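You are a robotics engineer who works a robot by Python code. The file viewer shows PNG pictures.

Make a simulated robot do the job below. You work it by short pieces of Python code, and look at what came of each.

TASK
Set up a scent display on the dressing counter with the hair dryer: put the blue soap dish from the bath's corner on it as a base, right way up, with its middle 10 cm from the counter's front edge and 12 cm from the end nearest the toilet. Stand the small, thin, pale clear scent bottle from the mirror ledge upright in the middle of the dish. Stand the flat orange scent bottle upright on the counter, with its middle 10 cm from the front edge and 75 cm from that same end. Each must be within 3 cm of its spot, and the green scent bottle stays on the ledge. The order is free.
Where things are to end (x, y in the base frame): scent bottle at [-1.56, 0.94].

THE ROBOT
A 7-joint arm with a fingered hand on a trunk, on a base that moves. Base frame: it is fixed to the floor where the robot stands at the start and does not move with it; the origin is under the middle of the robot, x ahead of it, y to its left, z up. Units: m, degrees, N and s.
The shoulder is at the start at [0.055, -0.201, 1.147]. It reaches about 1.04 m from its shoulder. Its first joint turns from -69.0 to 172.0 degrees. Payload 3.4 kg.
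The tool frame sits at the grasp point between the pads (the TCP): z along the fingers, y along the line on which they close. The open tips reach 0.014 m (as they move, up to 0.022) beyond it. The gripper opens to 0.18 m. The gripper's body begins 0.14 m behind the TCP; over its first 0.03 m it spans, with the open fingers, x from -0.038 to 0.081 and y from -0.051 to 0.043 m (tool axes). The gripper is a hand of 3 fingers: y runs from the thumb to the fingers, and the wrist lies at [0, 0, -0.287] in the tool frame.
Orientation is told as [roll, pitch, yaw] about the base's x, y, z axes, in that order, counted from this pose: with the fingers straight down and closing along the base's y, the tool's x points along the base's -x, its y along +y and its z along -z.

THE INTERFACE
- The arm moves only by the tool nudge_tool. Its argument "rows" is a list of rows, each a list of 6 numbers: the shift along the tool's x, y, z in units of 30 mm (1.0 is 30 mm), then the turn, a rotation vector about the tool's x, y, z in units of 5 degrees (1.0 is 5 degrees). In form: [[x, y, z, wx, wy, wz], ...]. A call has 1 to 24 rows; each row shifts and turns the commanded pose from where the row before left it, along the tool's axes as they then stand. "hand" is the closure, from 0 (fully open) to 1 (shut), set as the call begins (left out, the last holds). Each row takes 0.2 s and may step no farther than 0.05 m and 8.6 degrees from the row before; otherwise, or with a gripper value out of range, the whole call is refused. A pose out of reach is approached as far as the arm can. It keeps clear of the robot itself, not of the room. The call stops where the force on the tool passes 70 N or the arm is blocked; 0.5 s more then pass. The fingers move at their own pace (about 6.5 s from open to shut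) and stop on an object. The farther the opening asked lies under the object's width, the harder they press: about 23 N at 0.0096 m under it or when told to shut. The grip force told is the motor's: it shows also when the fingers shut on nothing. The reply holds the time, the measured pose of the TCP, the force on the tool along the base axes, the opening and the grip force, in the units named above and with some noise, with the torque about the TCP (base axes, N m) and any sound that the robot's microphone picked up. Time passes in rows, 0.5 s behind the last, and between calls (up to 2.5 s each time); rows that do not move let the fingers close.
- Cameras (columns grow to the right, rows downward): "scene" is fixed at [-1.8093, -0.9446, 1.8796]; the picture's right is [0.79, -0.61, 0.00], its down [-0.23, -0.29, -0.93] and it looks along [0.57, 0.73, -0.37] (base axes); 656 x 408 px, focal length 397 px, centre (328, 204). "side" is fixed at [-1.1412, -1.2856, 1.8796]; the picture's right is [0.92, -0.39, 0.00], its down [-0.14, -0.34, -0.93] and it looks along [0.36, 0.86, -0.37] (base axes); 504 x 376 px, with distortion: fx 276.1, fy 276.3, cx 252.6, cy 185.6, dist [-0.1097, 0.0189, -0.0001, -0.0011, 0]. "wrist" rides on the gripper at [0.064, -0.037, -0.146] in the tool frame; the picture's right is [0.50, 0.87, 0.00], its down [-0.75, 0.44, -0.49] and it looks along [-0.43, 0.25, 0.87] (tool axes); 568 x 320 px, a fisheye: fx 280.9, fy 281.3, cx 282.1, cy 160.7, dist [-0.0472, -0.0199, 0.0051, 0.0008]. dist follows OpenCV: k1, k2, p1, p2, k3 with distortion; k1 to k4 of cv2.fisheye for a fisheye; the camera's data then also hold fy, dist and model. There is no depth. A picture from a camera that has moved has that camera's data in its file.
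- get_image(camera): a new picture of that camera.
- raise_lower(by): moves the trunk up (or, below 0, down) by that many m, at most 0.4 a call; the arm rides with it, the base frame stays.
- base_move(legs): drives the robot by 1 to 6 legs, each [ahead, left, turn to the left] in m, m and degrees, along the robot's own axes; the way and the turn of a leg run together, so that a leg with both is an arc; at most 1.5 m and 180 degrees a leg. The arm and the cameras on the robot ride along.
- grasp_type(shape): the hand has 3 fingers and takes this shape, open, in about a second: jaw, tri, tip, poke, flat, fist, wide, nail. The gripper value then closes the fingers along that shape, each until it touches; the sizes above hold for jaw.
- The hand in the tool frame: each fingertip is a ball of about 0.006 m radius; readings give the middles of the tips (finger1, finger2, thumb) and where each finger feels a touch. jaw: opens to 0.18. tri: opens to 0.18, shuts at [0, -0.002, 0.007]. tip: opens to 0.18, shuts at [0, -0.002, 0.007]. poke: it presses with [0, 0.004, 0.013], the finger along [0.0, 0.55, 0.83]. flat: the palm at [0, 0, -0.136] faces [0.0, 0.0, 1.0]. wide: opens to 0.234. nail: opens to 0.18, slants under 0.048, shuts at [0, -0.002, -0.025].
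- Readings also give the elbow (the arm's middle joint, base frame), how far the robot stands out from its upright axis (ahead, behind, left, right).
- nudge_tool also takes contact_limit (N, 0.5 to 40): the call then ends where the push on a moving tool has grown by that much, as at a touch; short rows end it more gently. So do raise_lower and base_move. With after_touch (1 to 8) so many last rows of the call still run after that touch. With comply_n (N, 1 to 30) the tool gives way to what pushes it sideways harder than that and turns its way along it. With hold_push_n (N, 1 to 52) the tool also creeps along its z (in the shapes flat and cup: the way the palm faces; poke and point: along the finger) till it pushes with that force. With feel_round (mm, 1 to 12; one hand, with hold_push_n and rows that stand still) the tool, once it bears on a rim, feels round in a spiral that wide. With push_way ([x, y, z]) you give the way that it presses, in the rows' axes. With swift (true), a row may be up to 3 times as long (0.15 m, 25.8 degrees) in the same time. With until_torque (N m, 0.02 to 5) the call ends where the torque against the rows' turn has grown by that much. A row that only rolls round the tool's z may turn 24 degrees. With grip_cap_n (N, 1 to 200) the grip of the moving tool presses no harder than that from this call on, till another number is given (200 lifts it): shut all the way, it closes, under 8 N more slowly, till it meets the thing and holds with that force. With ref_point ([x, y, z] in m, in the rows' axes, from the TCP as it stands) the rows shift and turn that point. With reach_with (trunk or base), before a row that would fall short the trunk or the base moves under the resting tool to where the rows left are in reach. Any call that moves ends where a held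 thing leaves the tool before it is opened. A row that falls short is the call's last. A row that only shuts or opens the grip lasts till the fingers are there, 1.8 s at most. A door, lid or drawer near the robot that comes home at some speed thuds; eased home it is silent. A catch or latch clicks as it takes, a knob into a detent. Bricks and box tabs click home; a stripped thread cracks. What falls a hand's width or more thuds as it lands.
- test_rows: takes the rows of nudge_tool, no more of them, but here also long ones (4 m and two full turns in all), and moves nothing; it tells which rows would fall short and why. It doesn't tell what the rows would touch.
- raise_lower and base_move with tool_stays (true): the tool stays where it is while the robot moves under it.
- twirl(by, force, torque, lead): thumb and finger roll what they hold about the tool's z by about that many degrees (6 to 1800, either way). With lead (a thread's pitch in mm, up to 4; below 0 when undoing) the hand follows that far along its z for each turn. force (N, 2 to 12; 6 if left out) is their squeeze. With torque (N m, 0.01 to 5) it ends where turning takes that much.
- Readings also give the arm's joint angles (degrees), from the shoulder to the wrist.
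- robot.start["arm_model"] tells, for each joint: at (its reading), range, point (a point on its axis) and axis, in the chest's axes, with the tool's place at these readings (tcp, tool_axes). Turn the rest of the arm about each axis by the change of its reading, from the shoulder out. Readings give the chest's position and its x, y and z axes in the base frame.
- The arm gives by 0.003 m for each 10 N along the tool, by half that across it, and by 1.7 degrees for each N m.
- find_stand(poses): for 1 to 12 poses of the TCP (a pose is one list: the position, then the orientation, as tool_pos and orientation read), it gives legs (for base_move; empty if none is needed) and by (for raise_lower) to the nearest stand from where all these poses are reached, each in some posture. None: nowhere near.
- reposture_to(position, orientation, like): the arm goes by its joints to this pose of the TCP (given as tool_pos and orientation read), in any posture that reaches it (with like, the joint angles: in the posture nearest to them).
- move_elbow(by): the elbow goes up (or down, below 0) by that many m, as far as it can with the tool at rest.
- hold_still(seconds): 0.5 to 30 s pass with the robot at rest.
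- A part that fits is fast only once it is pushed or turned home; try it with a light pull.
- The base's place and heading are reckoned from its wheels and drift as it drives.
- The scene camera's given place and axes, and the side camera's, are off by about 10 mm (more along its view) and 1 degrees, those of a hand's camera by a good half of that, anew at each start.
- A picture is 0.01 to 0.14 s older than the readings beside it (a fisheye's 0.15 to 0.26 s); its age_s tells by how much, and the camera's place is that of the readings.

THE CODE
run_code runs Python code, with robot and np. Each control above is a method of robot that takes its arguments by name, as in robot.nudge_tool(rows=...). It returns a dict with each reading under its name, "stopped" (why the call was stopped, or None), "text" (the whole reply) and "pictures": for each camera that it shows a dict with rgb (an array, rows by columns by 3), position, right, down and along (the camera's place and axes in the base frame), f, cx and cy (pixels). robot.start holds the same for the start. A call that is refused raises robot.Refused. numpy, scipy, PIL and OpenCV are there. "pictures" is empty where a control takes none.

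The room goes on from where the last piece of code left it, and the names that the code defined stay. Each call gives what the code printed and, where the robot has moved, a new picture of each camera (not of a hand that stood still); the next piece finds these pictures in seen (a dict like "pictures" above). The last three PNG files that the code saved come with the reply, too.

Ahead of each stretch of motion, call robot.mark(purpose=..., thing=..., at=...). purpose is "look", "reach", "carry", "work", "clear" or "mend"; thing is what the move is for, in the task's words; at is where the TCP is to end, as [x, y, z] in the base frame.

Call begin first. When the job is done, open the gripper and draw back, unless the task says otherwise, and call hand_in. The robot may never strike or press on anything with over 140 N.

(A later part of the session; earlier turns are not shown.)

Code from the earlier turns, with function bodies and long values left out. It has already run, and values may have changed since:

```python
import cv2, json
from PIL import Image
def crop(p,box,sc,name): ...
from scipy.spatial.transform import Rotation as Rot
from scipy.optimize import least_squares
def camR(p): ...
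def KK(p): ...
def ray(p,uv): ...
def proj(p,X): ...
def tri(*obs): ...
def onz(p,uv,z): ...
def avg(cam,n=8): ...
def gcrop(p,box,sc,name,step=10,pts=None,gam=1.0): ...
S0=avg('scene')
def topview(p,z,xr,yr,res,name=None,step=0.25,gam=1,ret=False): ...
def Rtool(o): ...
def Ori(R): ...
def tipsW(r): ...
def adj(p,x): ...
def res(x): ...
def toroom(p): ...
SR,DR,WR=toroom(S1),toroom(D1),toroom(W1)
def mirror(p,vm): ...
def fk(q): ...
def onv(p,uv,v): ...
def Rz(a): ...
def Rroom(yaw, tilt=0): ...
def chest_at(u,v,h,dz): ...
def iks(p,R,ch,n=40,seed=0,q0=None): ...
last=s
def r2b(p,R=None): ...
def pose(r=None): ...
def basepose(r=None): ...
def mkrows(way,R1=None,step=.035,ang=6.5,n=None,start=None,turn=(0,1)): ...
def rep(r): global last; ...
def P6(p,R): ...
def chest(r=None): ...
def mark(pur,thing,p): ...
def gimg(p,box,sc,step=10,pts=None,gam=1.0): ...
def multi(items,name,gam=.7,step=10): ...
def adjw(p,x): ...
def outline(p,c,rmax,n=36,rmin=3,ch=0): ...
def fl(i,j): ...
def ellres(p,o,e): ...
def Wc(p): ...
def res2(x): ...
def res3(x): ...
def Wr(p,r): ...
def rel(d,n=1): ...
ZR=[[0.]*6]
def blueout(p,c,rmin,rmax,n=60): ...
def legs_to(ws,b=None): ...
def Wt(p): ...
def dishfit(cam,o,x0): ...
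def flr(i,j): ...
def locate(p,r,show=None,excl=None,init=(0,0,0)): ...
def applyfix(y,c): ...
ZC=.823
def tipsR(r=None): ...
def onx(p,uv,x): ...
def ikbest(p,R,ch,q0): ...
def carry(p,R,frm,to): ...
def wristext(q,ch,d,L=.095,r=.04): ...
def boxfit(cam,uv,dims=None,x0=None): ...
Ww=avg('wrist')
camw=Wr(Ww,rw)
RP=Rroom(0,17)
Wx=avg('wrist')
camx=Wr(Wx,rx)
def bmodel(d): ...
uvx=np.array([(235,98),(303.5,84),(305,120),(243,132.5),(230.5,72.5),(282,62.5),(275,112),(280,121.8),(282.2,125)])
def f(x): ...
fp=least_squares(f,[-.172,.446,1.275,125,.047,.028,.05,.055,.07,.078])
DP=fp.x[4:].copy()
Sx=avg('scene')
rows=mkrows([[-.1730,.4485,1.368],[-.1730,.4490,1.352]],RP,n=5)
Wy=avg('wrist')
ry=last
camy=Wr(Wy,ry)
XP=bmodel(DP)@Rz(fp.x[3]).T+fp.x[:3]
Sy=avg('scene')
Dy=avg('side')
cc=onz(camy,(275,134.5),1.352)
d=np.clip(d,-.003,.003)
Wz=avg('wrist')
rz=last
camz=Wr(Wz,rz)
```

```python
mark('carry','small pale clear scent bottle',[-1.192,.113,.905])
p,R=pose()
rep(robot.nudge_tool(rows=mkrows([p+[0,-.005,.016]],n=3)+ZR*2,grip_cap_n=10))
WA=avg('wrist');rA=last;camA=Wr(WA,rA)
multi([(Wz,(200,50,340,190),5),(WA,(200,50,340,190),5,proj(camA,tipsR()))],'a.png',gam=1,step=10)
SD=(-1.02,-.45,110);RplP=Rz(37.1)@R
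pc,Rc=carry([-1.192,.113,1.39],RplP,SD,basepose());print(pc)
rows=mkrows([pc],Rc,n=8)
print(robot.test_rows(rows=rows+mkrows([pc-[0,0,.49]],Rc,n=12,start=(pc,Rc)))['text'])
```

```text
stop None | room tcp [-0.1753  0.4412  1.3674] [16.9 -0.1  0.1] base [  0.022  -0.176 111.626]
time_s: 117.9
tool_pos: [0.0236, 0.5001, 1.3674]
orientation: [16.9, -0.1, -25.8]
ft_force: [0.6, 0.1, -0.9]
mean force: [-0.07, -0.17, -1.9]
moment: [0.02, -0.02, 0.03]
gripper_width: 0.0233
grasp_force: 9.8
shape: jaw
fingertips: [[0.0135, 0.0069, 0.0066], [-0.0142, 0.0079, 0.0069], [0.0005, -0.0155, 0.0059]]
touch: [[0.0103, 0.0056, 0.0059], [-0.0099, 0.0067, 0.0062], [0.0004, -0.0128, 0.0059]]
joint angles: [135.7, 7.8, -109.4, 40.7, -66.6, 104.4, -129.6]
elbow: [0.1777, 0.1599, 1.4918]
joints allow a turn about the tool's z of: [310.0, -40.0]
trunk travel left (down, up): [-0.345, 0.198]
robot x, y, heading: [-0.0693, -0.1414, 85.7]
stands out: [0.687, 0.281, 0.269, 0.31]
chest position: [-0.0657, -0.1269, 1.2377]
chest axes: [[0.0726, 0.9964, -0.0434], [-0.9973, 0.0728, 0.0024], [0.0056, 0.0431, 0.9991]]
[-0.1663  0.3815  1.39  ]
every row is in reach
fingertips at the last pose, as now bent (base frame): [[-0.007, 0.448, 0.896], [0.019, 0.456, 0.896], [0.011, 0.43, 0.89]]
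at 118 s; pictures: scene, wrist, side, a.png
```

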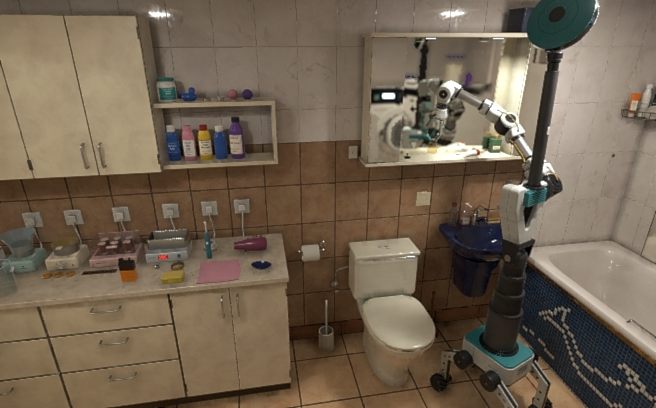

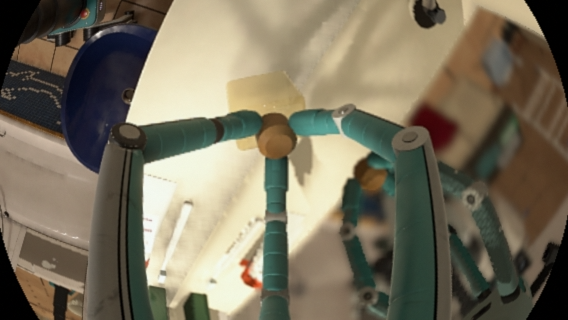

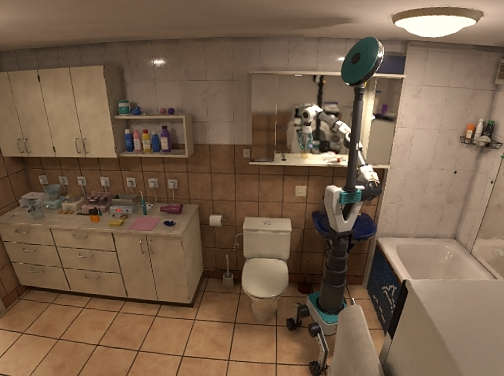

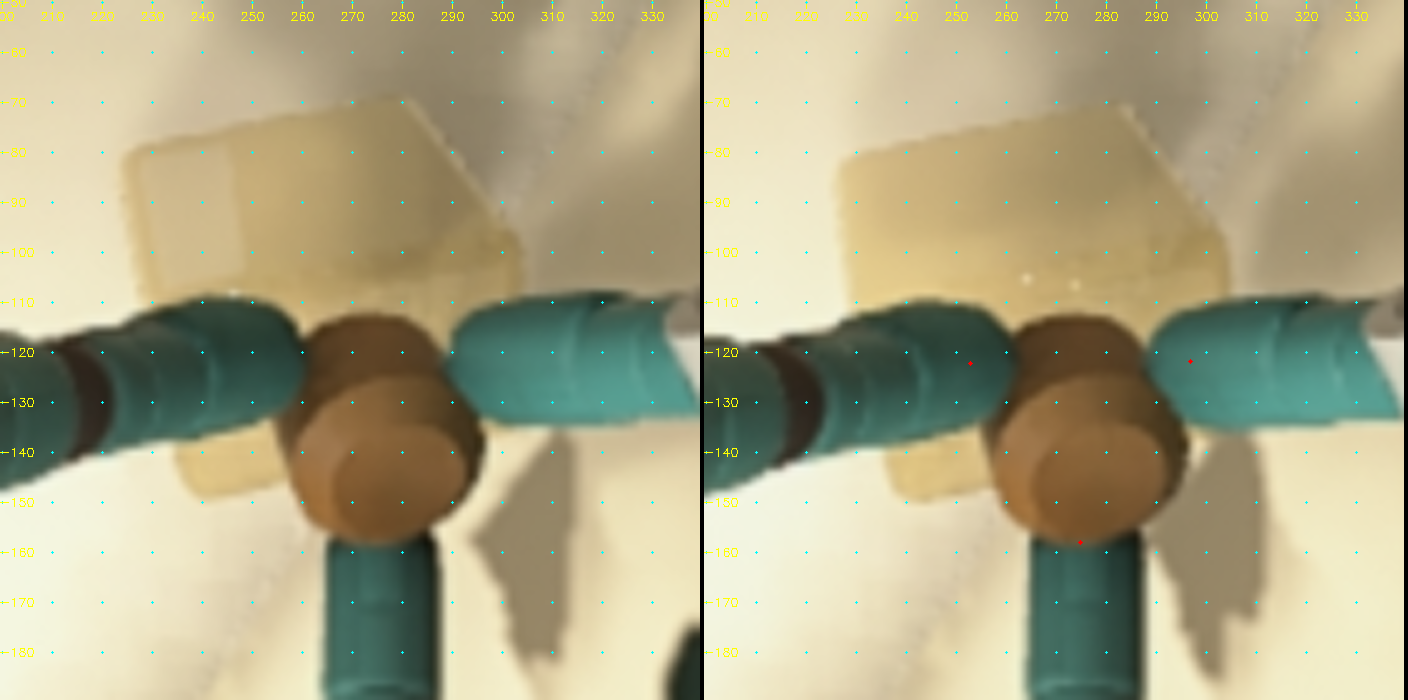

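```python
r=rep(robot.nudge_tool(rows=rows))
if r['stopped'] is None and .021<r['gripper_width']<.026:
    L=legs_to([(-.13,-.51,110),(-.65,-.53,110),(-1.025,-.45,110)]);print(L)
    rep(robot.base_move(legs=L))
    WB=avg('wrist');rB=last;SB=avg('scene',4)
    y,c=locate(WB,rB)
```

```text
stop None | room tcp [-0.1655  0.3814  1.3902] [16.7 -0.5 38.9] base [  0.022  -0.177 111.626]
time_s: 120.1
tool_pos: [0.0063, 0.4421, 1.3902]
orientation: [16.7, -0.5, 13.0]
ft_force: [0.1, -0.2, -1.9]
moment: [-0.02, 0.02, -0.01]
gripper_width: 0.0226
grasp_force: 10.3
shape: jaw
fingertips: [[0.0126, 0.0085, 0.0069], [-0.0142, 0.0079, 0.0069], [0.0005, -0.0155, 0.0059]]
touch: [[0.01, 0.0056, 0.0063], [-0.0111, 0.0069, 0.0068], [-0.0013, -0.0117, 0.0071]]
joint angles: [137.6, 18.4, -100.7, 56.6, -62.8, 101.4, -157.3]
elbow: [0.2444, 0.135, 1.4989]
joints allow a turn about the tool's z of: [340.0, -10.0]
trunk travel left (down, up): [-0.345, 0.198]
robot x, y, heading: [-0.0694, -0.1415, 85.7]
stands out: [0.625, 0.281, 0.269, 0.376]
chest position: [-0.0655, -0.1267, 1.2376]
chest axes: [[0.0726, 0.9964, -0.0429], [-0.9973, 0.0728, 0.003], [0.0061, 0.0425, 0.9991]]
[[-0.2578676944011313, 0.2601390732283053, -1.6264150251242881], [0.1590566221136295, 0.49548056567518584, 0.0], [0.2034329634099984, 0.3250231213286621, 0.0]]
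stop None | room tcp [-1.2042  0.1101  1.3896] [16.9 -0.2 37.2] base [ -1.034  -0.457 110.126]
time_s: 127.8
tool_pos: [-1.0464, 0.6522, 1.3896]
orientation: [16.9, -0.2, 11.3]
ft_force: [1.0, -0.5, -1.4]
moment: [0.02, 0.02, 0.0]
gripper_width: 0.0224
grasp_force: 10.2
shape: jaw
fingertips: [[0.0127, 0.0072, 0.0075], [-0.0135, 0.0086, 0.0069], [0.0005, -0.0155, 0.0059]]
touch: [[0.0102, 0.0057, 0.0057], [-0.0099, 0.0066, 0.0072], [-0.0008, -0.012, 0.0069]]
joint angles: [137.6, 18.7, -100.5, 57.0, -62.8, 101.1, -157.1]
elbow: [-0.8164, 0.3368, 1.5024]
trunk travel left (down, up): [-0.345, 0.198]
robot x, y, heading: [-1.1411, 0.0682, 84.2]
stands out: [0.625, 0.282, 0.268, 0.378]
chest position: [-1.1338, 0.0844, 1.2385]
chest axes: [[0.1003, 0.994, -0.0428], [-0.9949, 0.1005, 0.0029], [0.0072, 0.0423, 0.9991]]
drift [0.0098 0.0058 0.2771] inliers 921 of 943
at 128 s; pictures: scene, wrist, side
```

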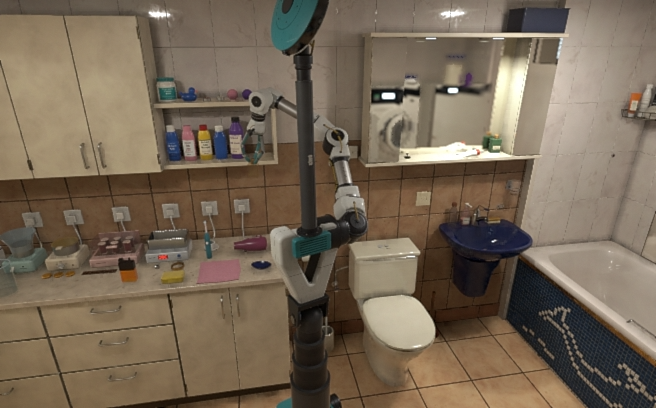

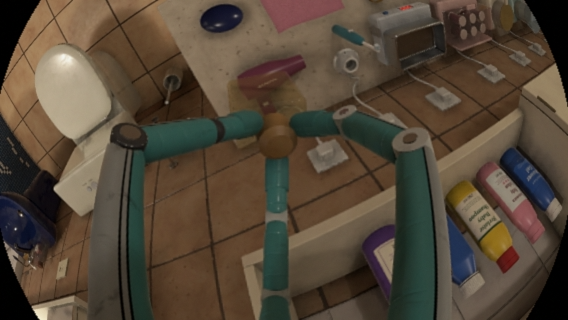

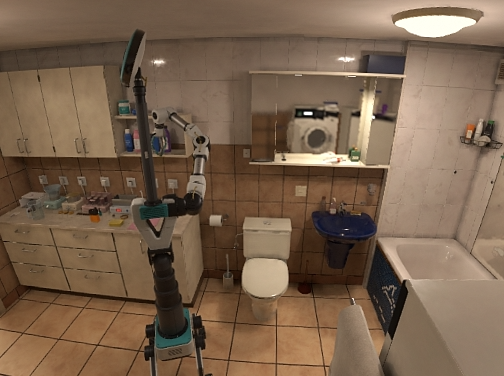

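```python
applyfix(y,c);camB=Wr(WB,rB);print(pose()[0],basepose())
oB=outline(WB,(222,18.5),25,rmin=11)
fB=least_squares(lambda y:ellres(camB,oB,np.r_[y[:2],.839,y[2:]]),[-1.19,.11,.052,.036,-16],loss='cauchy',bounds=([-1.3,0,.04,.02,-60],[-1.1,.2,.06,.05,60]));print('dish',fB.x,fB.cost)
idx=[1,3,4,5,7,8]
uvy=np.array([(302,90.5),(233,145),(221,75.5),(280,64.5),(275,134.5),(277,138.5)])
uvA=np.array([(305,96),(237,151.5),(225.3,81.8),(284,69.5),(277.3,141),(278.7,145)])
def pfit(cam,uv,x0):
    f=least_squares(lambda x:(proj(cam,bmodel(DP)[idx]@(Rot.from_rotvec([x[3],x[4],0]).as_matrix()@Rz(x[5])).T+x[:3])-uv).ravel(),x0);return f.x,f.cost
fy=pfit(camy,uvy,[-.175,.447,1.275,0,0,126]);fA=pfit(camA,uvA,[-.175,.447,1.275,0,0,126]);print(fy,fA,np.degrees(fA[0][3:5]-fy[0][3:5]))
multi([(WA,(200,50,340,190),5,uvA),(WB,(200,50,340,190),5,uvA)],'a.png',gam=.6,step=10)
```

```text
[-1.1948  0.1159  1.3896] [ -1.0219  -0.4499 110.4035]
dish [ -1.1922   0.1216   0.0516   0.036  -15.3963] 2.131146282775015
(array([ -0.1727,   0.449 ,   1.2718,  -0.0062,  -0.0029, 125.702 ]), np.float64(1.236563274297178)) (array([ -0.1736,   0.4468,   1.2893,   0.0338,  -0.0009, 127.6969]), np.float64(1.1102659178768126)) [2.2918 0.1127]
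at 128 s; pictures: a.png
```

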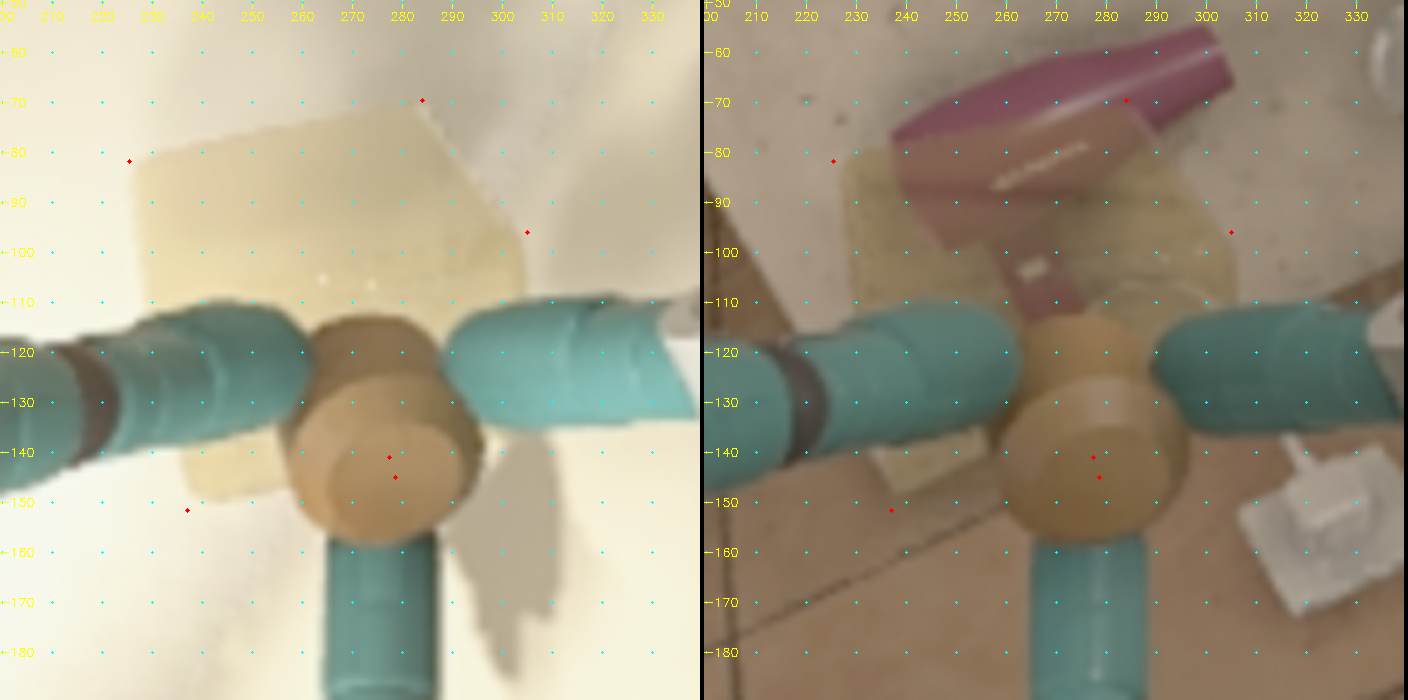

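```python
RA=Rtool([16.9,-.1,.1])
Rbt=RA.T@(Rot.from_rotvec(np.radians([2.6,.1,0])).as_matrix()@Rz(127.7))   # bottle axes in the tool frame
baseT=np.mean(last['fingertips'],0)-Rbt[:,2]*.0695
RplP=Rz(180-15.8)@Rbt.T;offP=RplP@baseT;print(Ori(RplP),offP)
tg=np.array([-1.192,.118,ZC+.006])-offP
mark('carry','small pale clear scent bottle',tg)
rows=mkrows([tg+[0,0,.028]],RplP,n=17)
t=robot.test_rows(rows=rows);print(t['text'])
if 'every row' in t['text']: rep(robot.nudge_tool(rows=rows))
WC=avg('wrist');rC=last;camC=Wr(WC,rC)
multi([(WC,(150,0,380,190),5)],'a.png',gam=.6,step=10)
topview(camC,.839,(-1.3,-1.04),(-.02,.22),0.0003,'b.png',step=.02,gam=.6)
```

```text
[14.2998 -0.1953 36.6067] [-0.001   0.0015 -0.076 ]
every row is in reach
fingertips at the last pose, as now bent (base frame): [[-1.057, 0.658, 0.929], [-1.031, 0.664, 0.929], [-1.04, 0.637, 0.924]]
stop None | room tcp [-1.1916  0.1158  0.9327] [14.5 -0.2 37. ] base [ -1.022  -0.45  110.403]
time_s: 131.7
tool_pos: [-1.0436, 0.6507, 0.9327]
orientation: [14.5, -0.2, 10.8]
ft_force: [-0.4, -0.5, -1.4]
moment: [0.01, 0.03, -0.05]
gripper_width: 0.0226
grasp_force: 9.1
shape: jaw
fingertips: [[0.0127, 0.0072, 0.0075], [-0.0145, 0.0076, 0.0072], [0.0005, -0.0155, 0.0059]]
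touch: [[0.0099, 0.0055, 0.006], [-0.0106, 0.0077, 0.0063], [-0.0001, -0.0111, 0.0077]]
joint angles: [108.4, 28.9, -114.6, 93.5, -87.9, 62.9, -132.7]
elbow: [-0.7414, 0.405, 1.3222]
joints allow a turn about the tool's z of: [310.0, -30.0]
trunk travel left (down, up): [-0.345, 0.198]
robot x, y, heading: [-1.1408, 0.0682, 84.2]
stands out: [0.627, 0.282, 0.268, 0.448]
chest position: [-1.133, 0.0845, 1.2382]
chest axes: [[0.1003, 0.994, -0.0427], [-0.9949, 0.1005, 0.0033], [0.0076, 0.0422, 0.9991]]
at 132 s; pictures: scene, wrist, side, a.png, b.png
```

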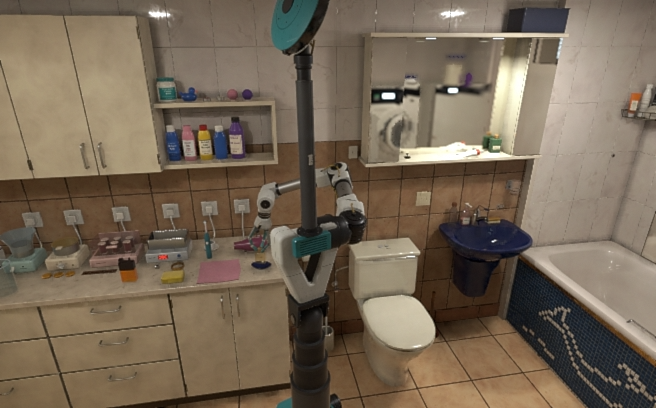

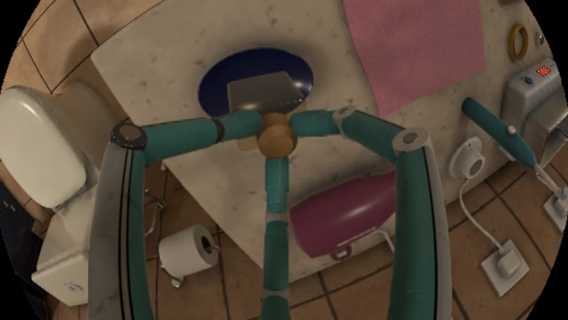

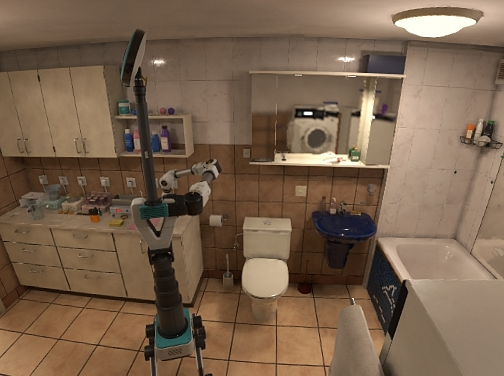

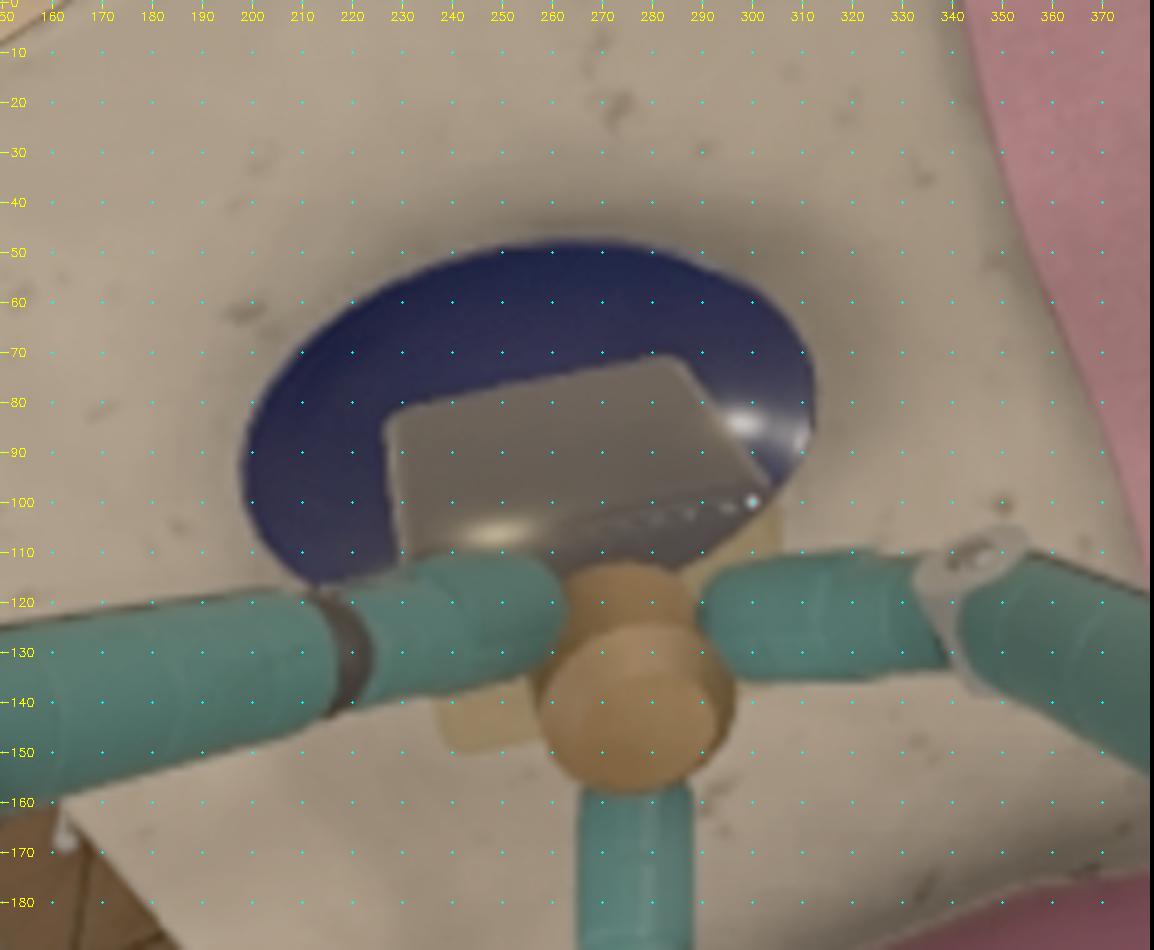

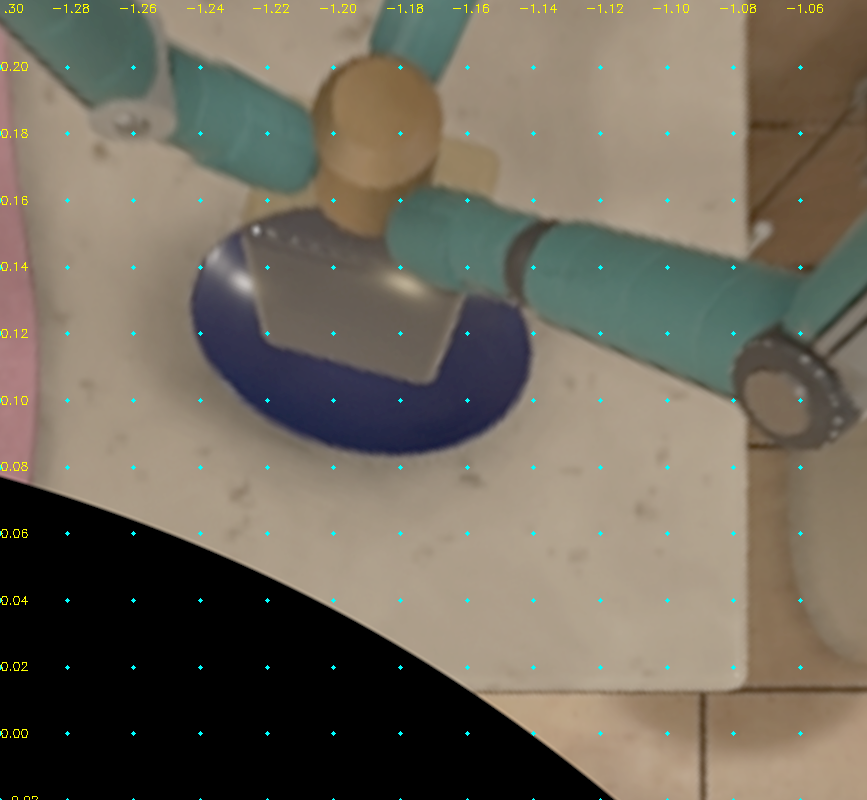

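```python
oC=outline(WC,(255,86),64,n=72,rmin=33);oC=oC[(oC[:,1]<110)&~((oC[:,0]>224)&(oC[:,0]<308)&(oC[:,1]>68))]
fC=least_squares(lambda y:ellres(camC,oC,np.r_[y[:2],.839,.0518,.036,y[2]]),[-1.19,.12,-16],loss='cauchy');print('dish',fC.x,fC.cost)
p,R=pose();bb=p+R@baseT
e1,e2=onz(camC,(225.5,82.3),bb[2]),onz(camC,(285,69.8),bb[2]);ax_=(e1-e2)/np.linalg.norm(e1-e2)
b2=(e1+e2)/2+.015*np.array([-ax_[1],ax_[0],0]);print(bb,b2,np.linalg.norm(e1-e2),np.degrees(np.arctan2(ax_[1],ax_[0])))
d=np.r_[fC.x[:2]-(.3*bb[:2]+.7*b2[:2]),0];print(d)
if np.linalg.norm(d)<.008:
    rep(robot.nudge_tool(rows=rel(d+[0,0,-.012],3)+rel([0,0,-.022],18),contact_limit=2.2))
WD=avg('wrist');rD=last;camD=Wr(WD,rD);SDp=avg('scene')
multi([(WD,(170,20,350,180),5),(SDp,(235,225,290,285),13)],'a.png',gam=.6,step=10)
topview(camD,.839,(-1.3,-1.04),(-.02,.22),0.0003,'b.png',step=.02,gam=.6)
```

```text
dish [ -1.1917   0.1207 -16.1872] 2.41051060368189
[-1.1927  0.1175  0.8567] [-1.1922  0.1184  0.8567] 0.048524056570695744 -14.641852579862551
[0.0007 0.0026 0.    ]
stop stopped in row 18: the force on the tool changed by as much as was asked; the commanded pose now lies on the row's line, as far along as the tool got | room tcp [-1.1897  0.1187  0.908 ] [14.5 -0.2 37. ] base [ -1.022  -0.45  110.403]
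time_s: 135.8
tool_pos: [-1.0406, 0.6524, 0.908]
orientation: [14.5, -0.2, 10.8]
ft_force: [-1.4, 0.1, -0.3]
moment: [0.02, -0.02, 0.03]
gripper_width: 0.0234
grasp_force: 10.2
shape: jaw
fingertips: [[0.0126, 0.0087, 0.0075], [-0.0145, 0.0076, 0.0072], [0.0005, -0.0155, 0.0059]]
touch: [[0.0093, 0.0052, 0.0063], [-0.0104, 0.0071, 0.0058], [-0.0012, -0.0127, 0.0066]]
joint angles: [106.0, 28.6, -115.3, 92.6, -89.8, 61.2, -132.5]
elbow: [-0.7441, 0.4111, 1.3081]
joints allow a turn about the tool's z of: [300.0, -30.0]
trunk travel left (down, up): [-0.345, 0.197]
robot x, y, heading: [-1.1408, 0.0682, 84.2]
stands out: [0.629, 0.282, 0.268, 0.447]
chest position: [-1.1332, 0.0842, 1.2382]
chest axes: [[0.1003, 0.994, -0.0425], [-0.9949, 0.1006, 0.0032], [0.0074, 0.042, 0.9991]]
stopped in row 18: the force on the tool changed by as much as was asked; the commanded pose now lies on the row's line, as far along as the tool got
at 136 s; pictures: scene, wrist, side, a.png, b.png
```

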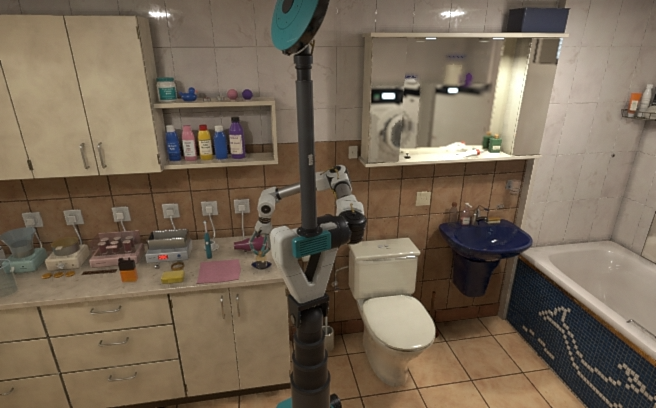

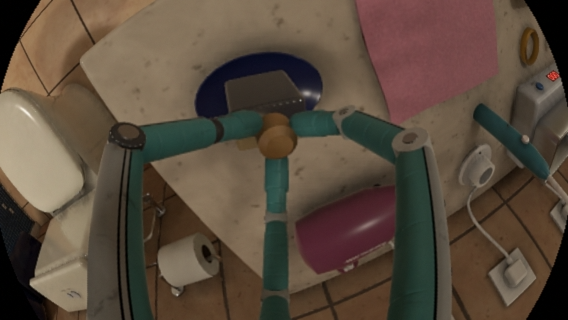

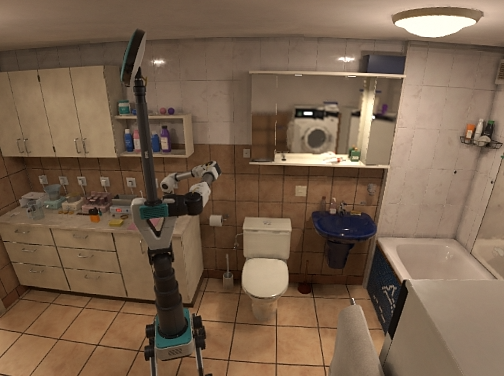

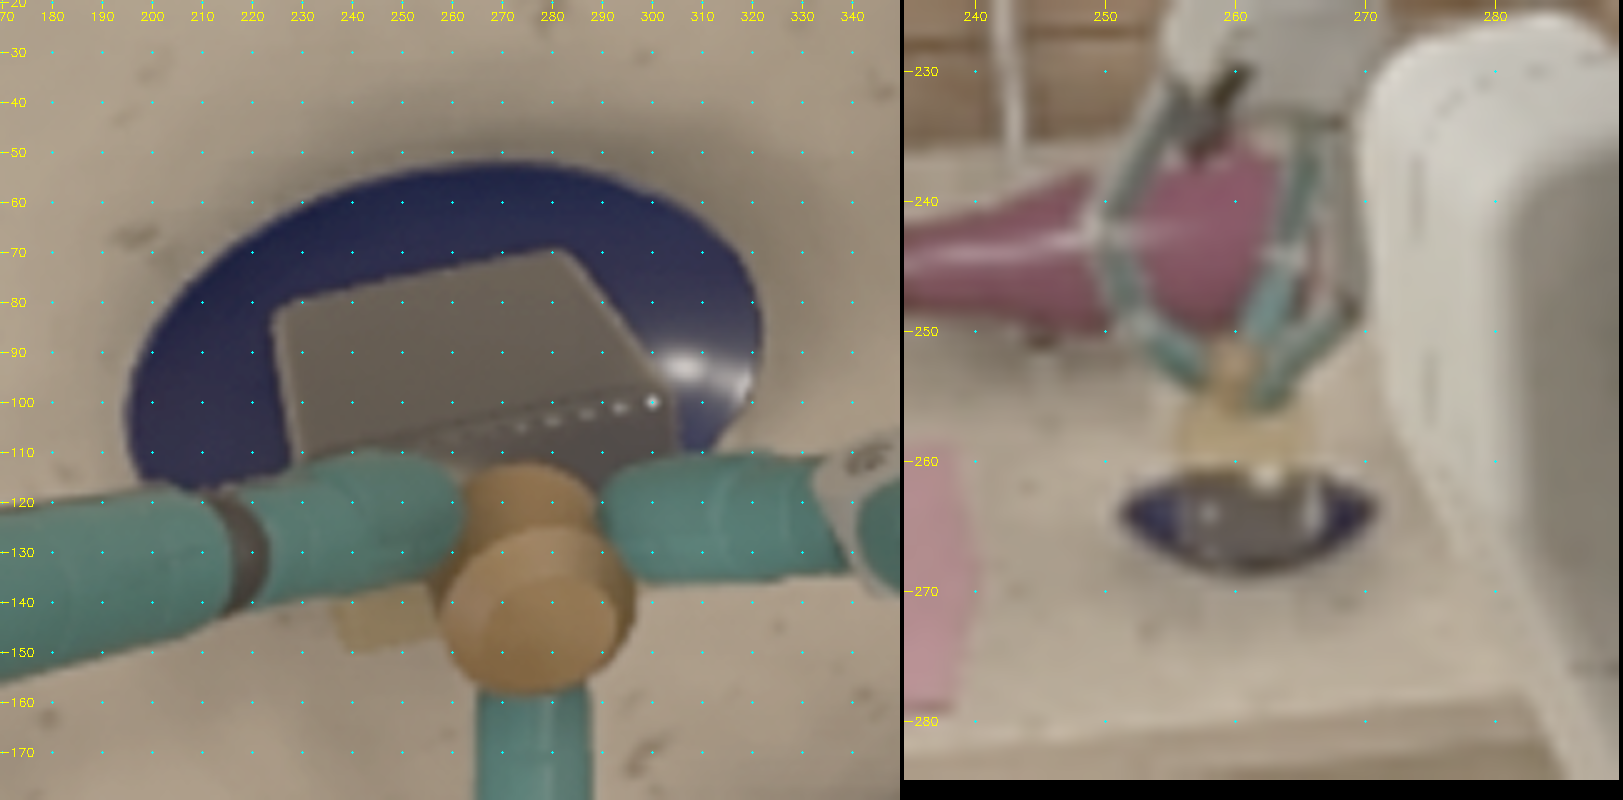

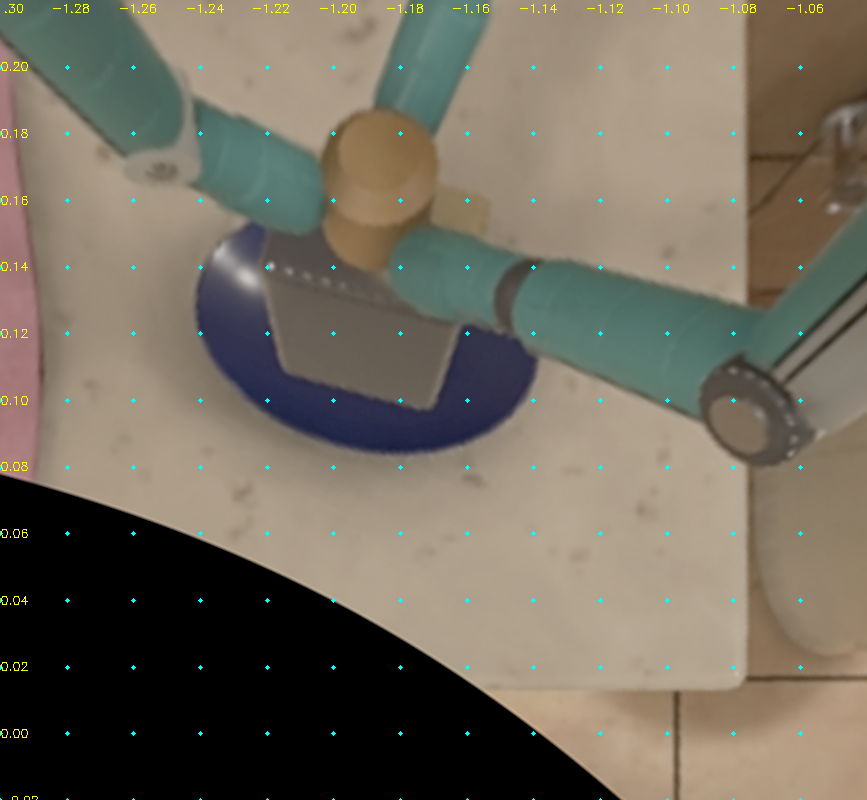

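```python
mark('clear','small pale clear scent bottle',pose()[0]+[.04,-.10,.2])
rep(robot.nudge_tool(rows=ZR*5,hand=.81))
WE=avg('wrist');rE=last;camE=Wr(WE,rE);SE=avg('scene')
multi([(WE,(170,20,350,180),5),(SE,(235,225,290,285),13)],'a.png',gam=.6,step=10)
```

```text
stop None | room tcp [-1.19    0.1199  0.908 ] [14.5 -0.2 37. ] base [ -1.022  -0.45  110.403]
time_s: 137.7
tool_pos: [-1.0404, 0.6536, 0.908]
orientation: [14.5, -0.2, 10.8]
ft_force: [0.0, -0.1, 1.8]
mean force: [0.17, 0.16, 0.34]
moment: [-0.01, -0.02, 0.01]
gripper_width: 0.035
grasp_force: 0.0
shape: jaw
fingertips: [[0.0197, 0.0123, 0.0064], [-0.0201, 0.0115, 0.0072], [0.0001, -0.0226, 0.0069]]
touch: [-, -, [-0.0014, -0.025, 0.0137]]
joint angles: [106.0, 28.5, -115.3, 92.6, -89.8, 61.2, -132.4]
elbow: [-0.7441, 0.4111, 1.3081]
joints allow a turn about the tool's z of: [300.0, -30.0]
trunk travel left (down, up): [-0.345, 0.197]
robot x, y, heading: [-1.1408, 0.0682, 84.2]
stands out: [0.631, 0.282, 0.268, 0.446]
chest position: [-1.1331, 0.0841, 1.2382]
chest axes: [[0.1003, 0.9941, -0.0424], [-0.9949, 0.1005, 0.0032], [0.0075, 0.0419, 0.9991]]
at 138 s; pictures: scene, wrist, side, a.png
```

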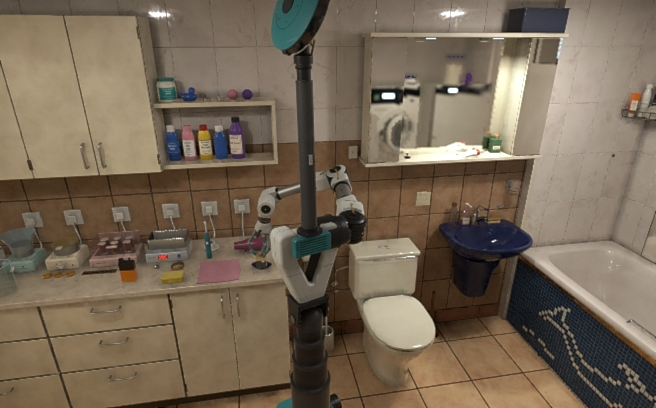

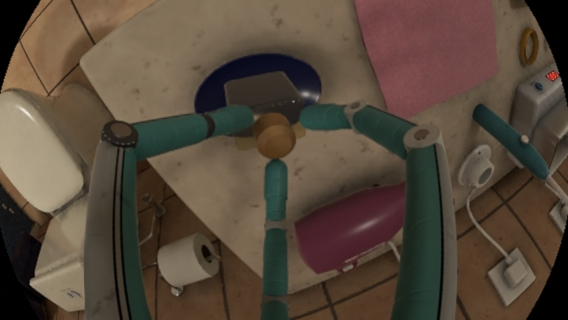

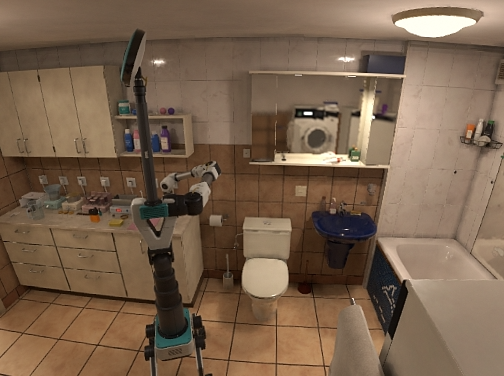

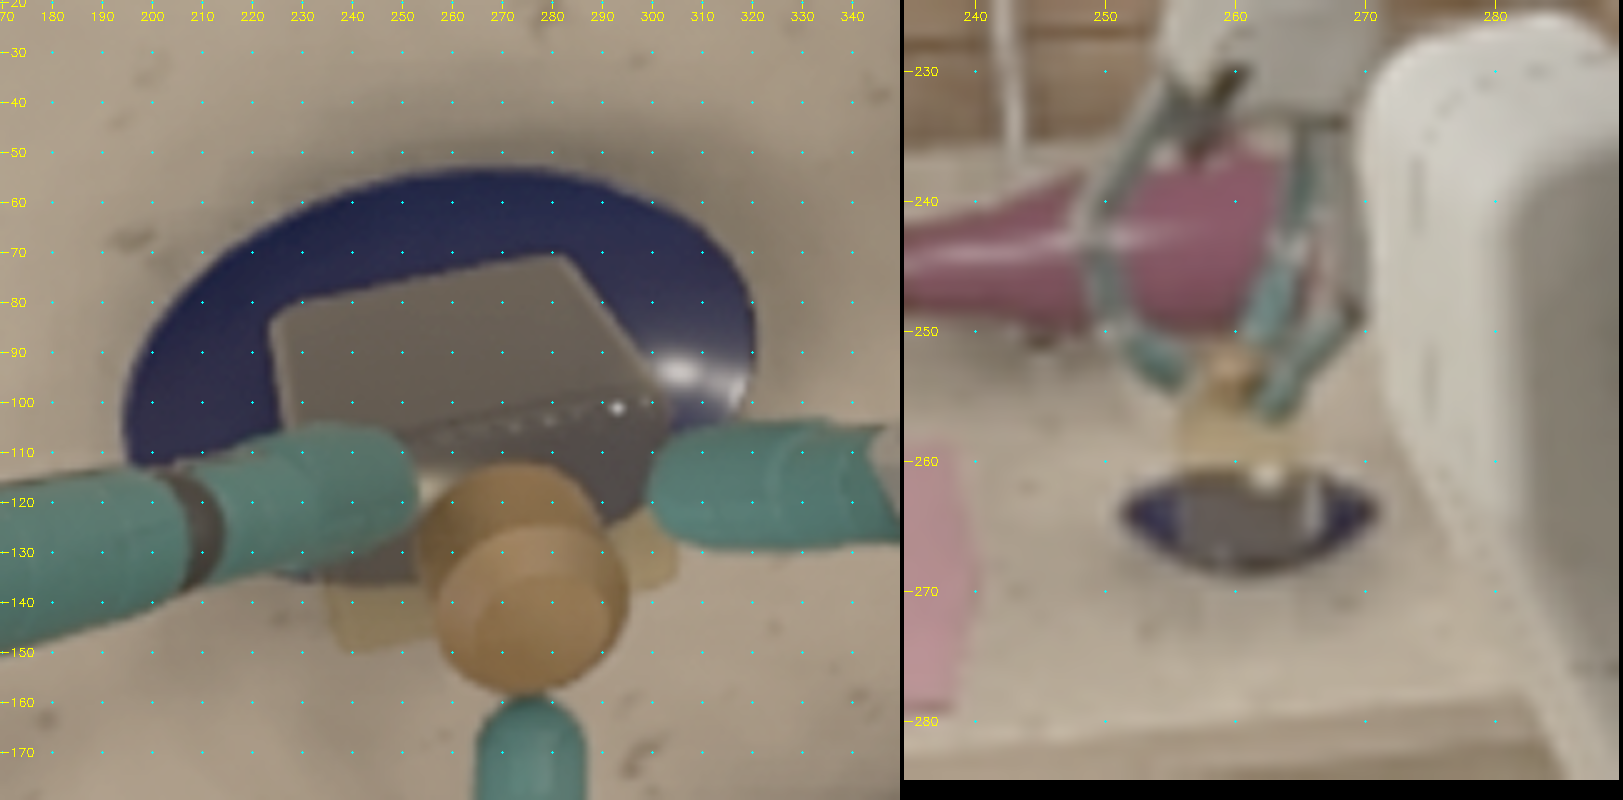

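```python
r=rep(robot.nudge_tool(rows=rel([0,0,.005],2)+ZR*2))
WF=avg('wrist',4)
multi([(WF,(170,20,350,180),5)],'a.png',gam=.6,step=10)
```

```text
stop None | room tcp [-1.1897  0.1214  0.9113] [14.5 -0.2 37. ] base [ -1.022  -0.45  110.403]
time_s: 138.8
tool_pos: [-1.0394, 0.6548, 0.9113]
orientation: [14.5, -0.2, 10.8]
ft_force: [-0.2, -0.9, -0.6]
mean force: [-0.14, 0.27, -0.18]
moment: [0.02, -0.01, -0.04]
gripper_width: 0.0356
grasp_force: 0.1
shape: jaw
fingertips: [[0.0197, 0.0123, 0.0064], [-0.0201, 0.0115, 0.0072], [-0.0004, -0.0247, 0.0062]]
joint angles: [106.3, 28.6, -115.1, 92.8, -89.6, 61.5, -132.5]
elbow: [-0.742, 0.4078, 1.3116]
joints allow a turn about the tool's z of: [300.0, -30.0]
trunk travel left (down, up): [-0.345, 0.197]
robot x, y, heading: [-1.1408, 0.0682, 84.2]
stands out: [0.631, 0.282, 0.268, 0.447]
chest position: [-1.1331, 0.0842, 1.2382]
chest axes: [[0.1003, 0.994, -0.0425], [-0.9949, 0.1006, 0.0033], [0.0075, 0.042, 0.9991]]
at 139 s; pictures: scene, wrist, side, a.png
```

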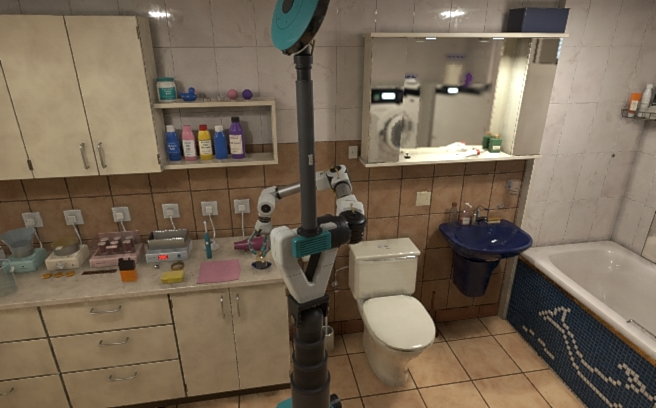

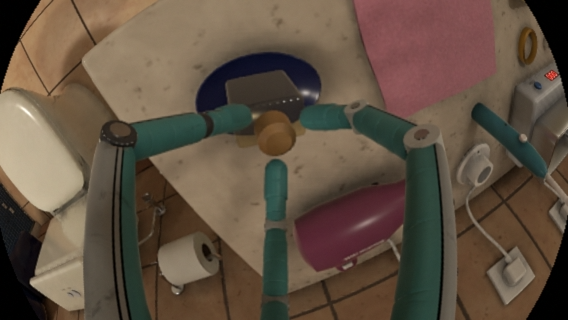

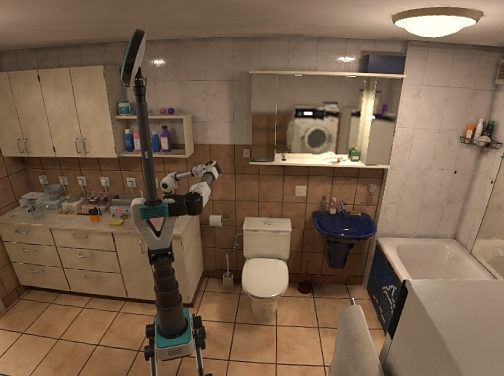

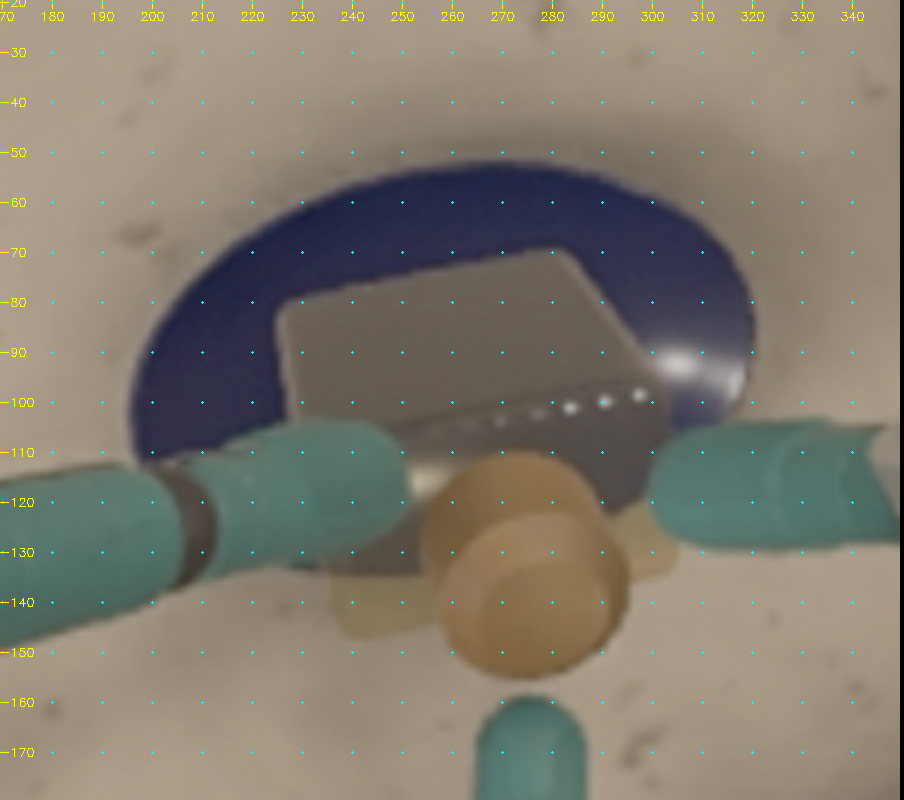

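```python
p,R=pose();end=np.array([-1.16,.02,1.15])
mark('clear','small pale clear scent bottle',end)
rows=mkrows([p+[0,0,.14],end],n=14)
t=robot.test_rows(rows=rows);print(t['text'])
if 'every row' in t['text']: rep(robot.nudge_tool(rows=rows,hand=0.0))
WG=avg('wrist');rG=last;camG=Wr(WG,rG);SG=avg('scene');DG=avg('side')
multi([(SG,(100,215,300,300),7)],'a.png',gam=.8,step=20)
topview(camG,.839,(-1.32,-1.04),(-.02,.22),0.0003,'b.png',step=.02,gam=.6)
Image.fromarray(cv2.resize(np.vstack([S0['rgb'][60:310],SG['rgb'][60:310]]),None,fx=2.3,fy=2.3,interpolation=cv2.INTER_CUBIC)).save('c.png')
```

```text
every row is in reach
fingertips at the last pose, as now bent (base frame): [[-1.082, 0.559, 1.147], [-1.043, 0.567, 1.147], [-1.056, 0.529, 1.138]]
stop None | room tcp [-1.161   0.0195  1.15  ] [14.6 -0.1 36.8] base [ -1.022  -0.45  110.403]
time_s: 142.0
tool_pos: [-1.0587, 0.5508, 1.15]
orientation: [14.6, -0.1, 10.6]
ft_force: [0.3, 0.5, 0.2]
moment: [0.06, -0.01, 0.01]
gripper_width: 0.1801
grasp_force: 0.0
shape: jaw
fingertips: [[0.0831, 0.0476, 0.0067], [-0.0826, 0.0483, 0.008], [0.0, -0.097, 0.0067]]
joint angles: [127.4, 33.6, -103.1, 104.7, -72.1, 81.1, -128.0]
elbow: [-0.72, 0.3406, 1.4285]
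joints allow a turn about the tool's z of: [320.0, -40.0]
trunk travel left (down, up): [-0.345, 0.197]
robot x, y, heading: [-1.1408, 0.0682, 84.2]
stands out: [0.567, 0.283, 0.268, 0.466]
chest position: [-1.134, 0.0838, 1.2394]
chest axes: [[0.1003, 0.9941, -0.0413], [-0.9949, 0.1006, 0.0034], [0.0075, 0.0407, 0.9991]]
at 142 s; pictures: scene, wrist, side, a.png, b.png, c.png
```

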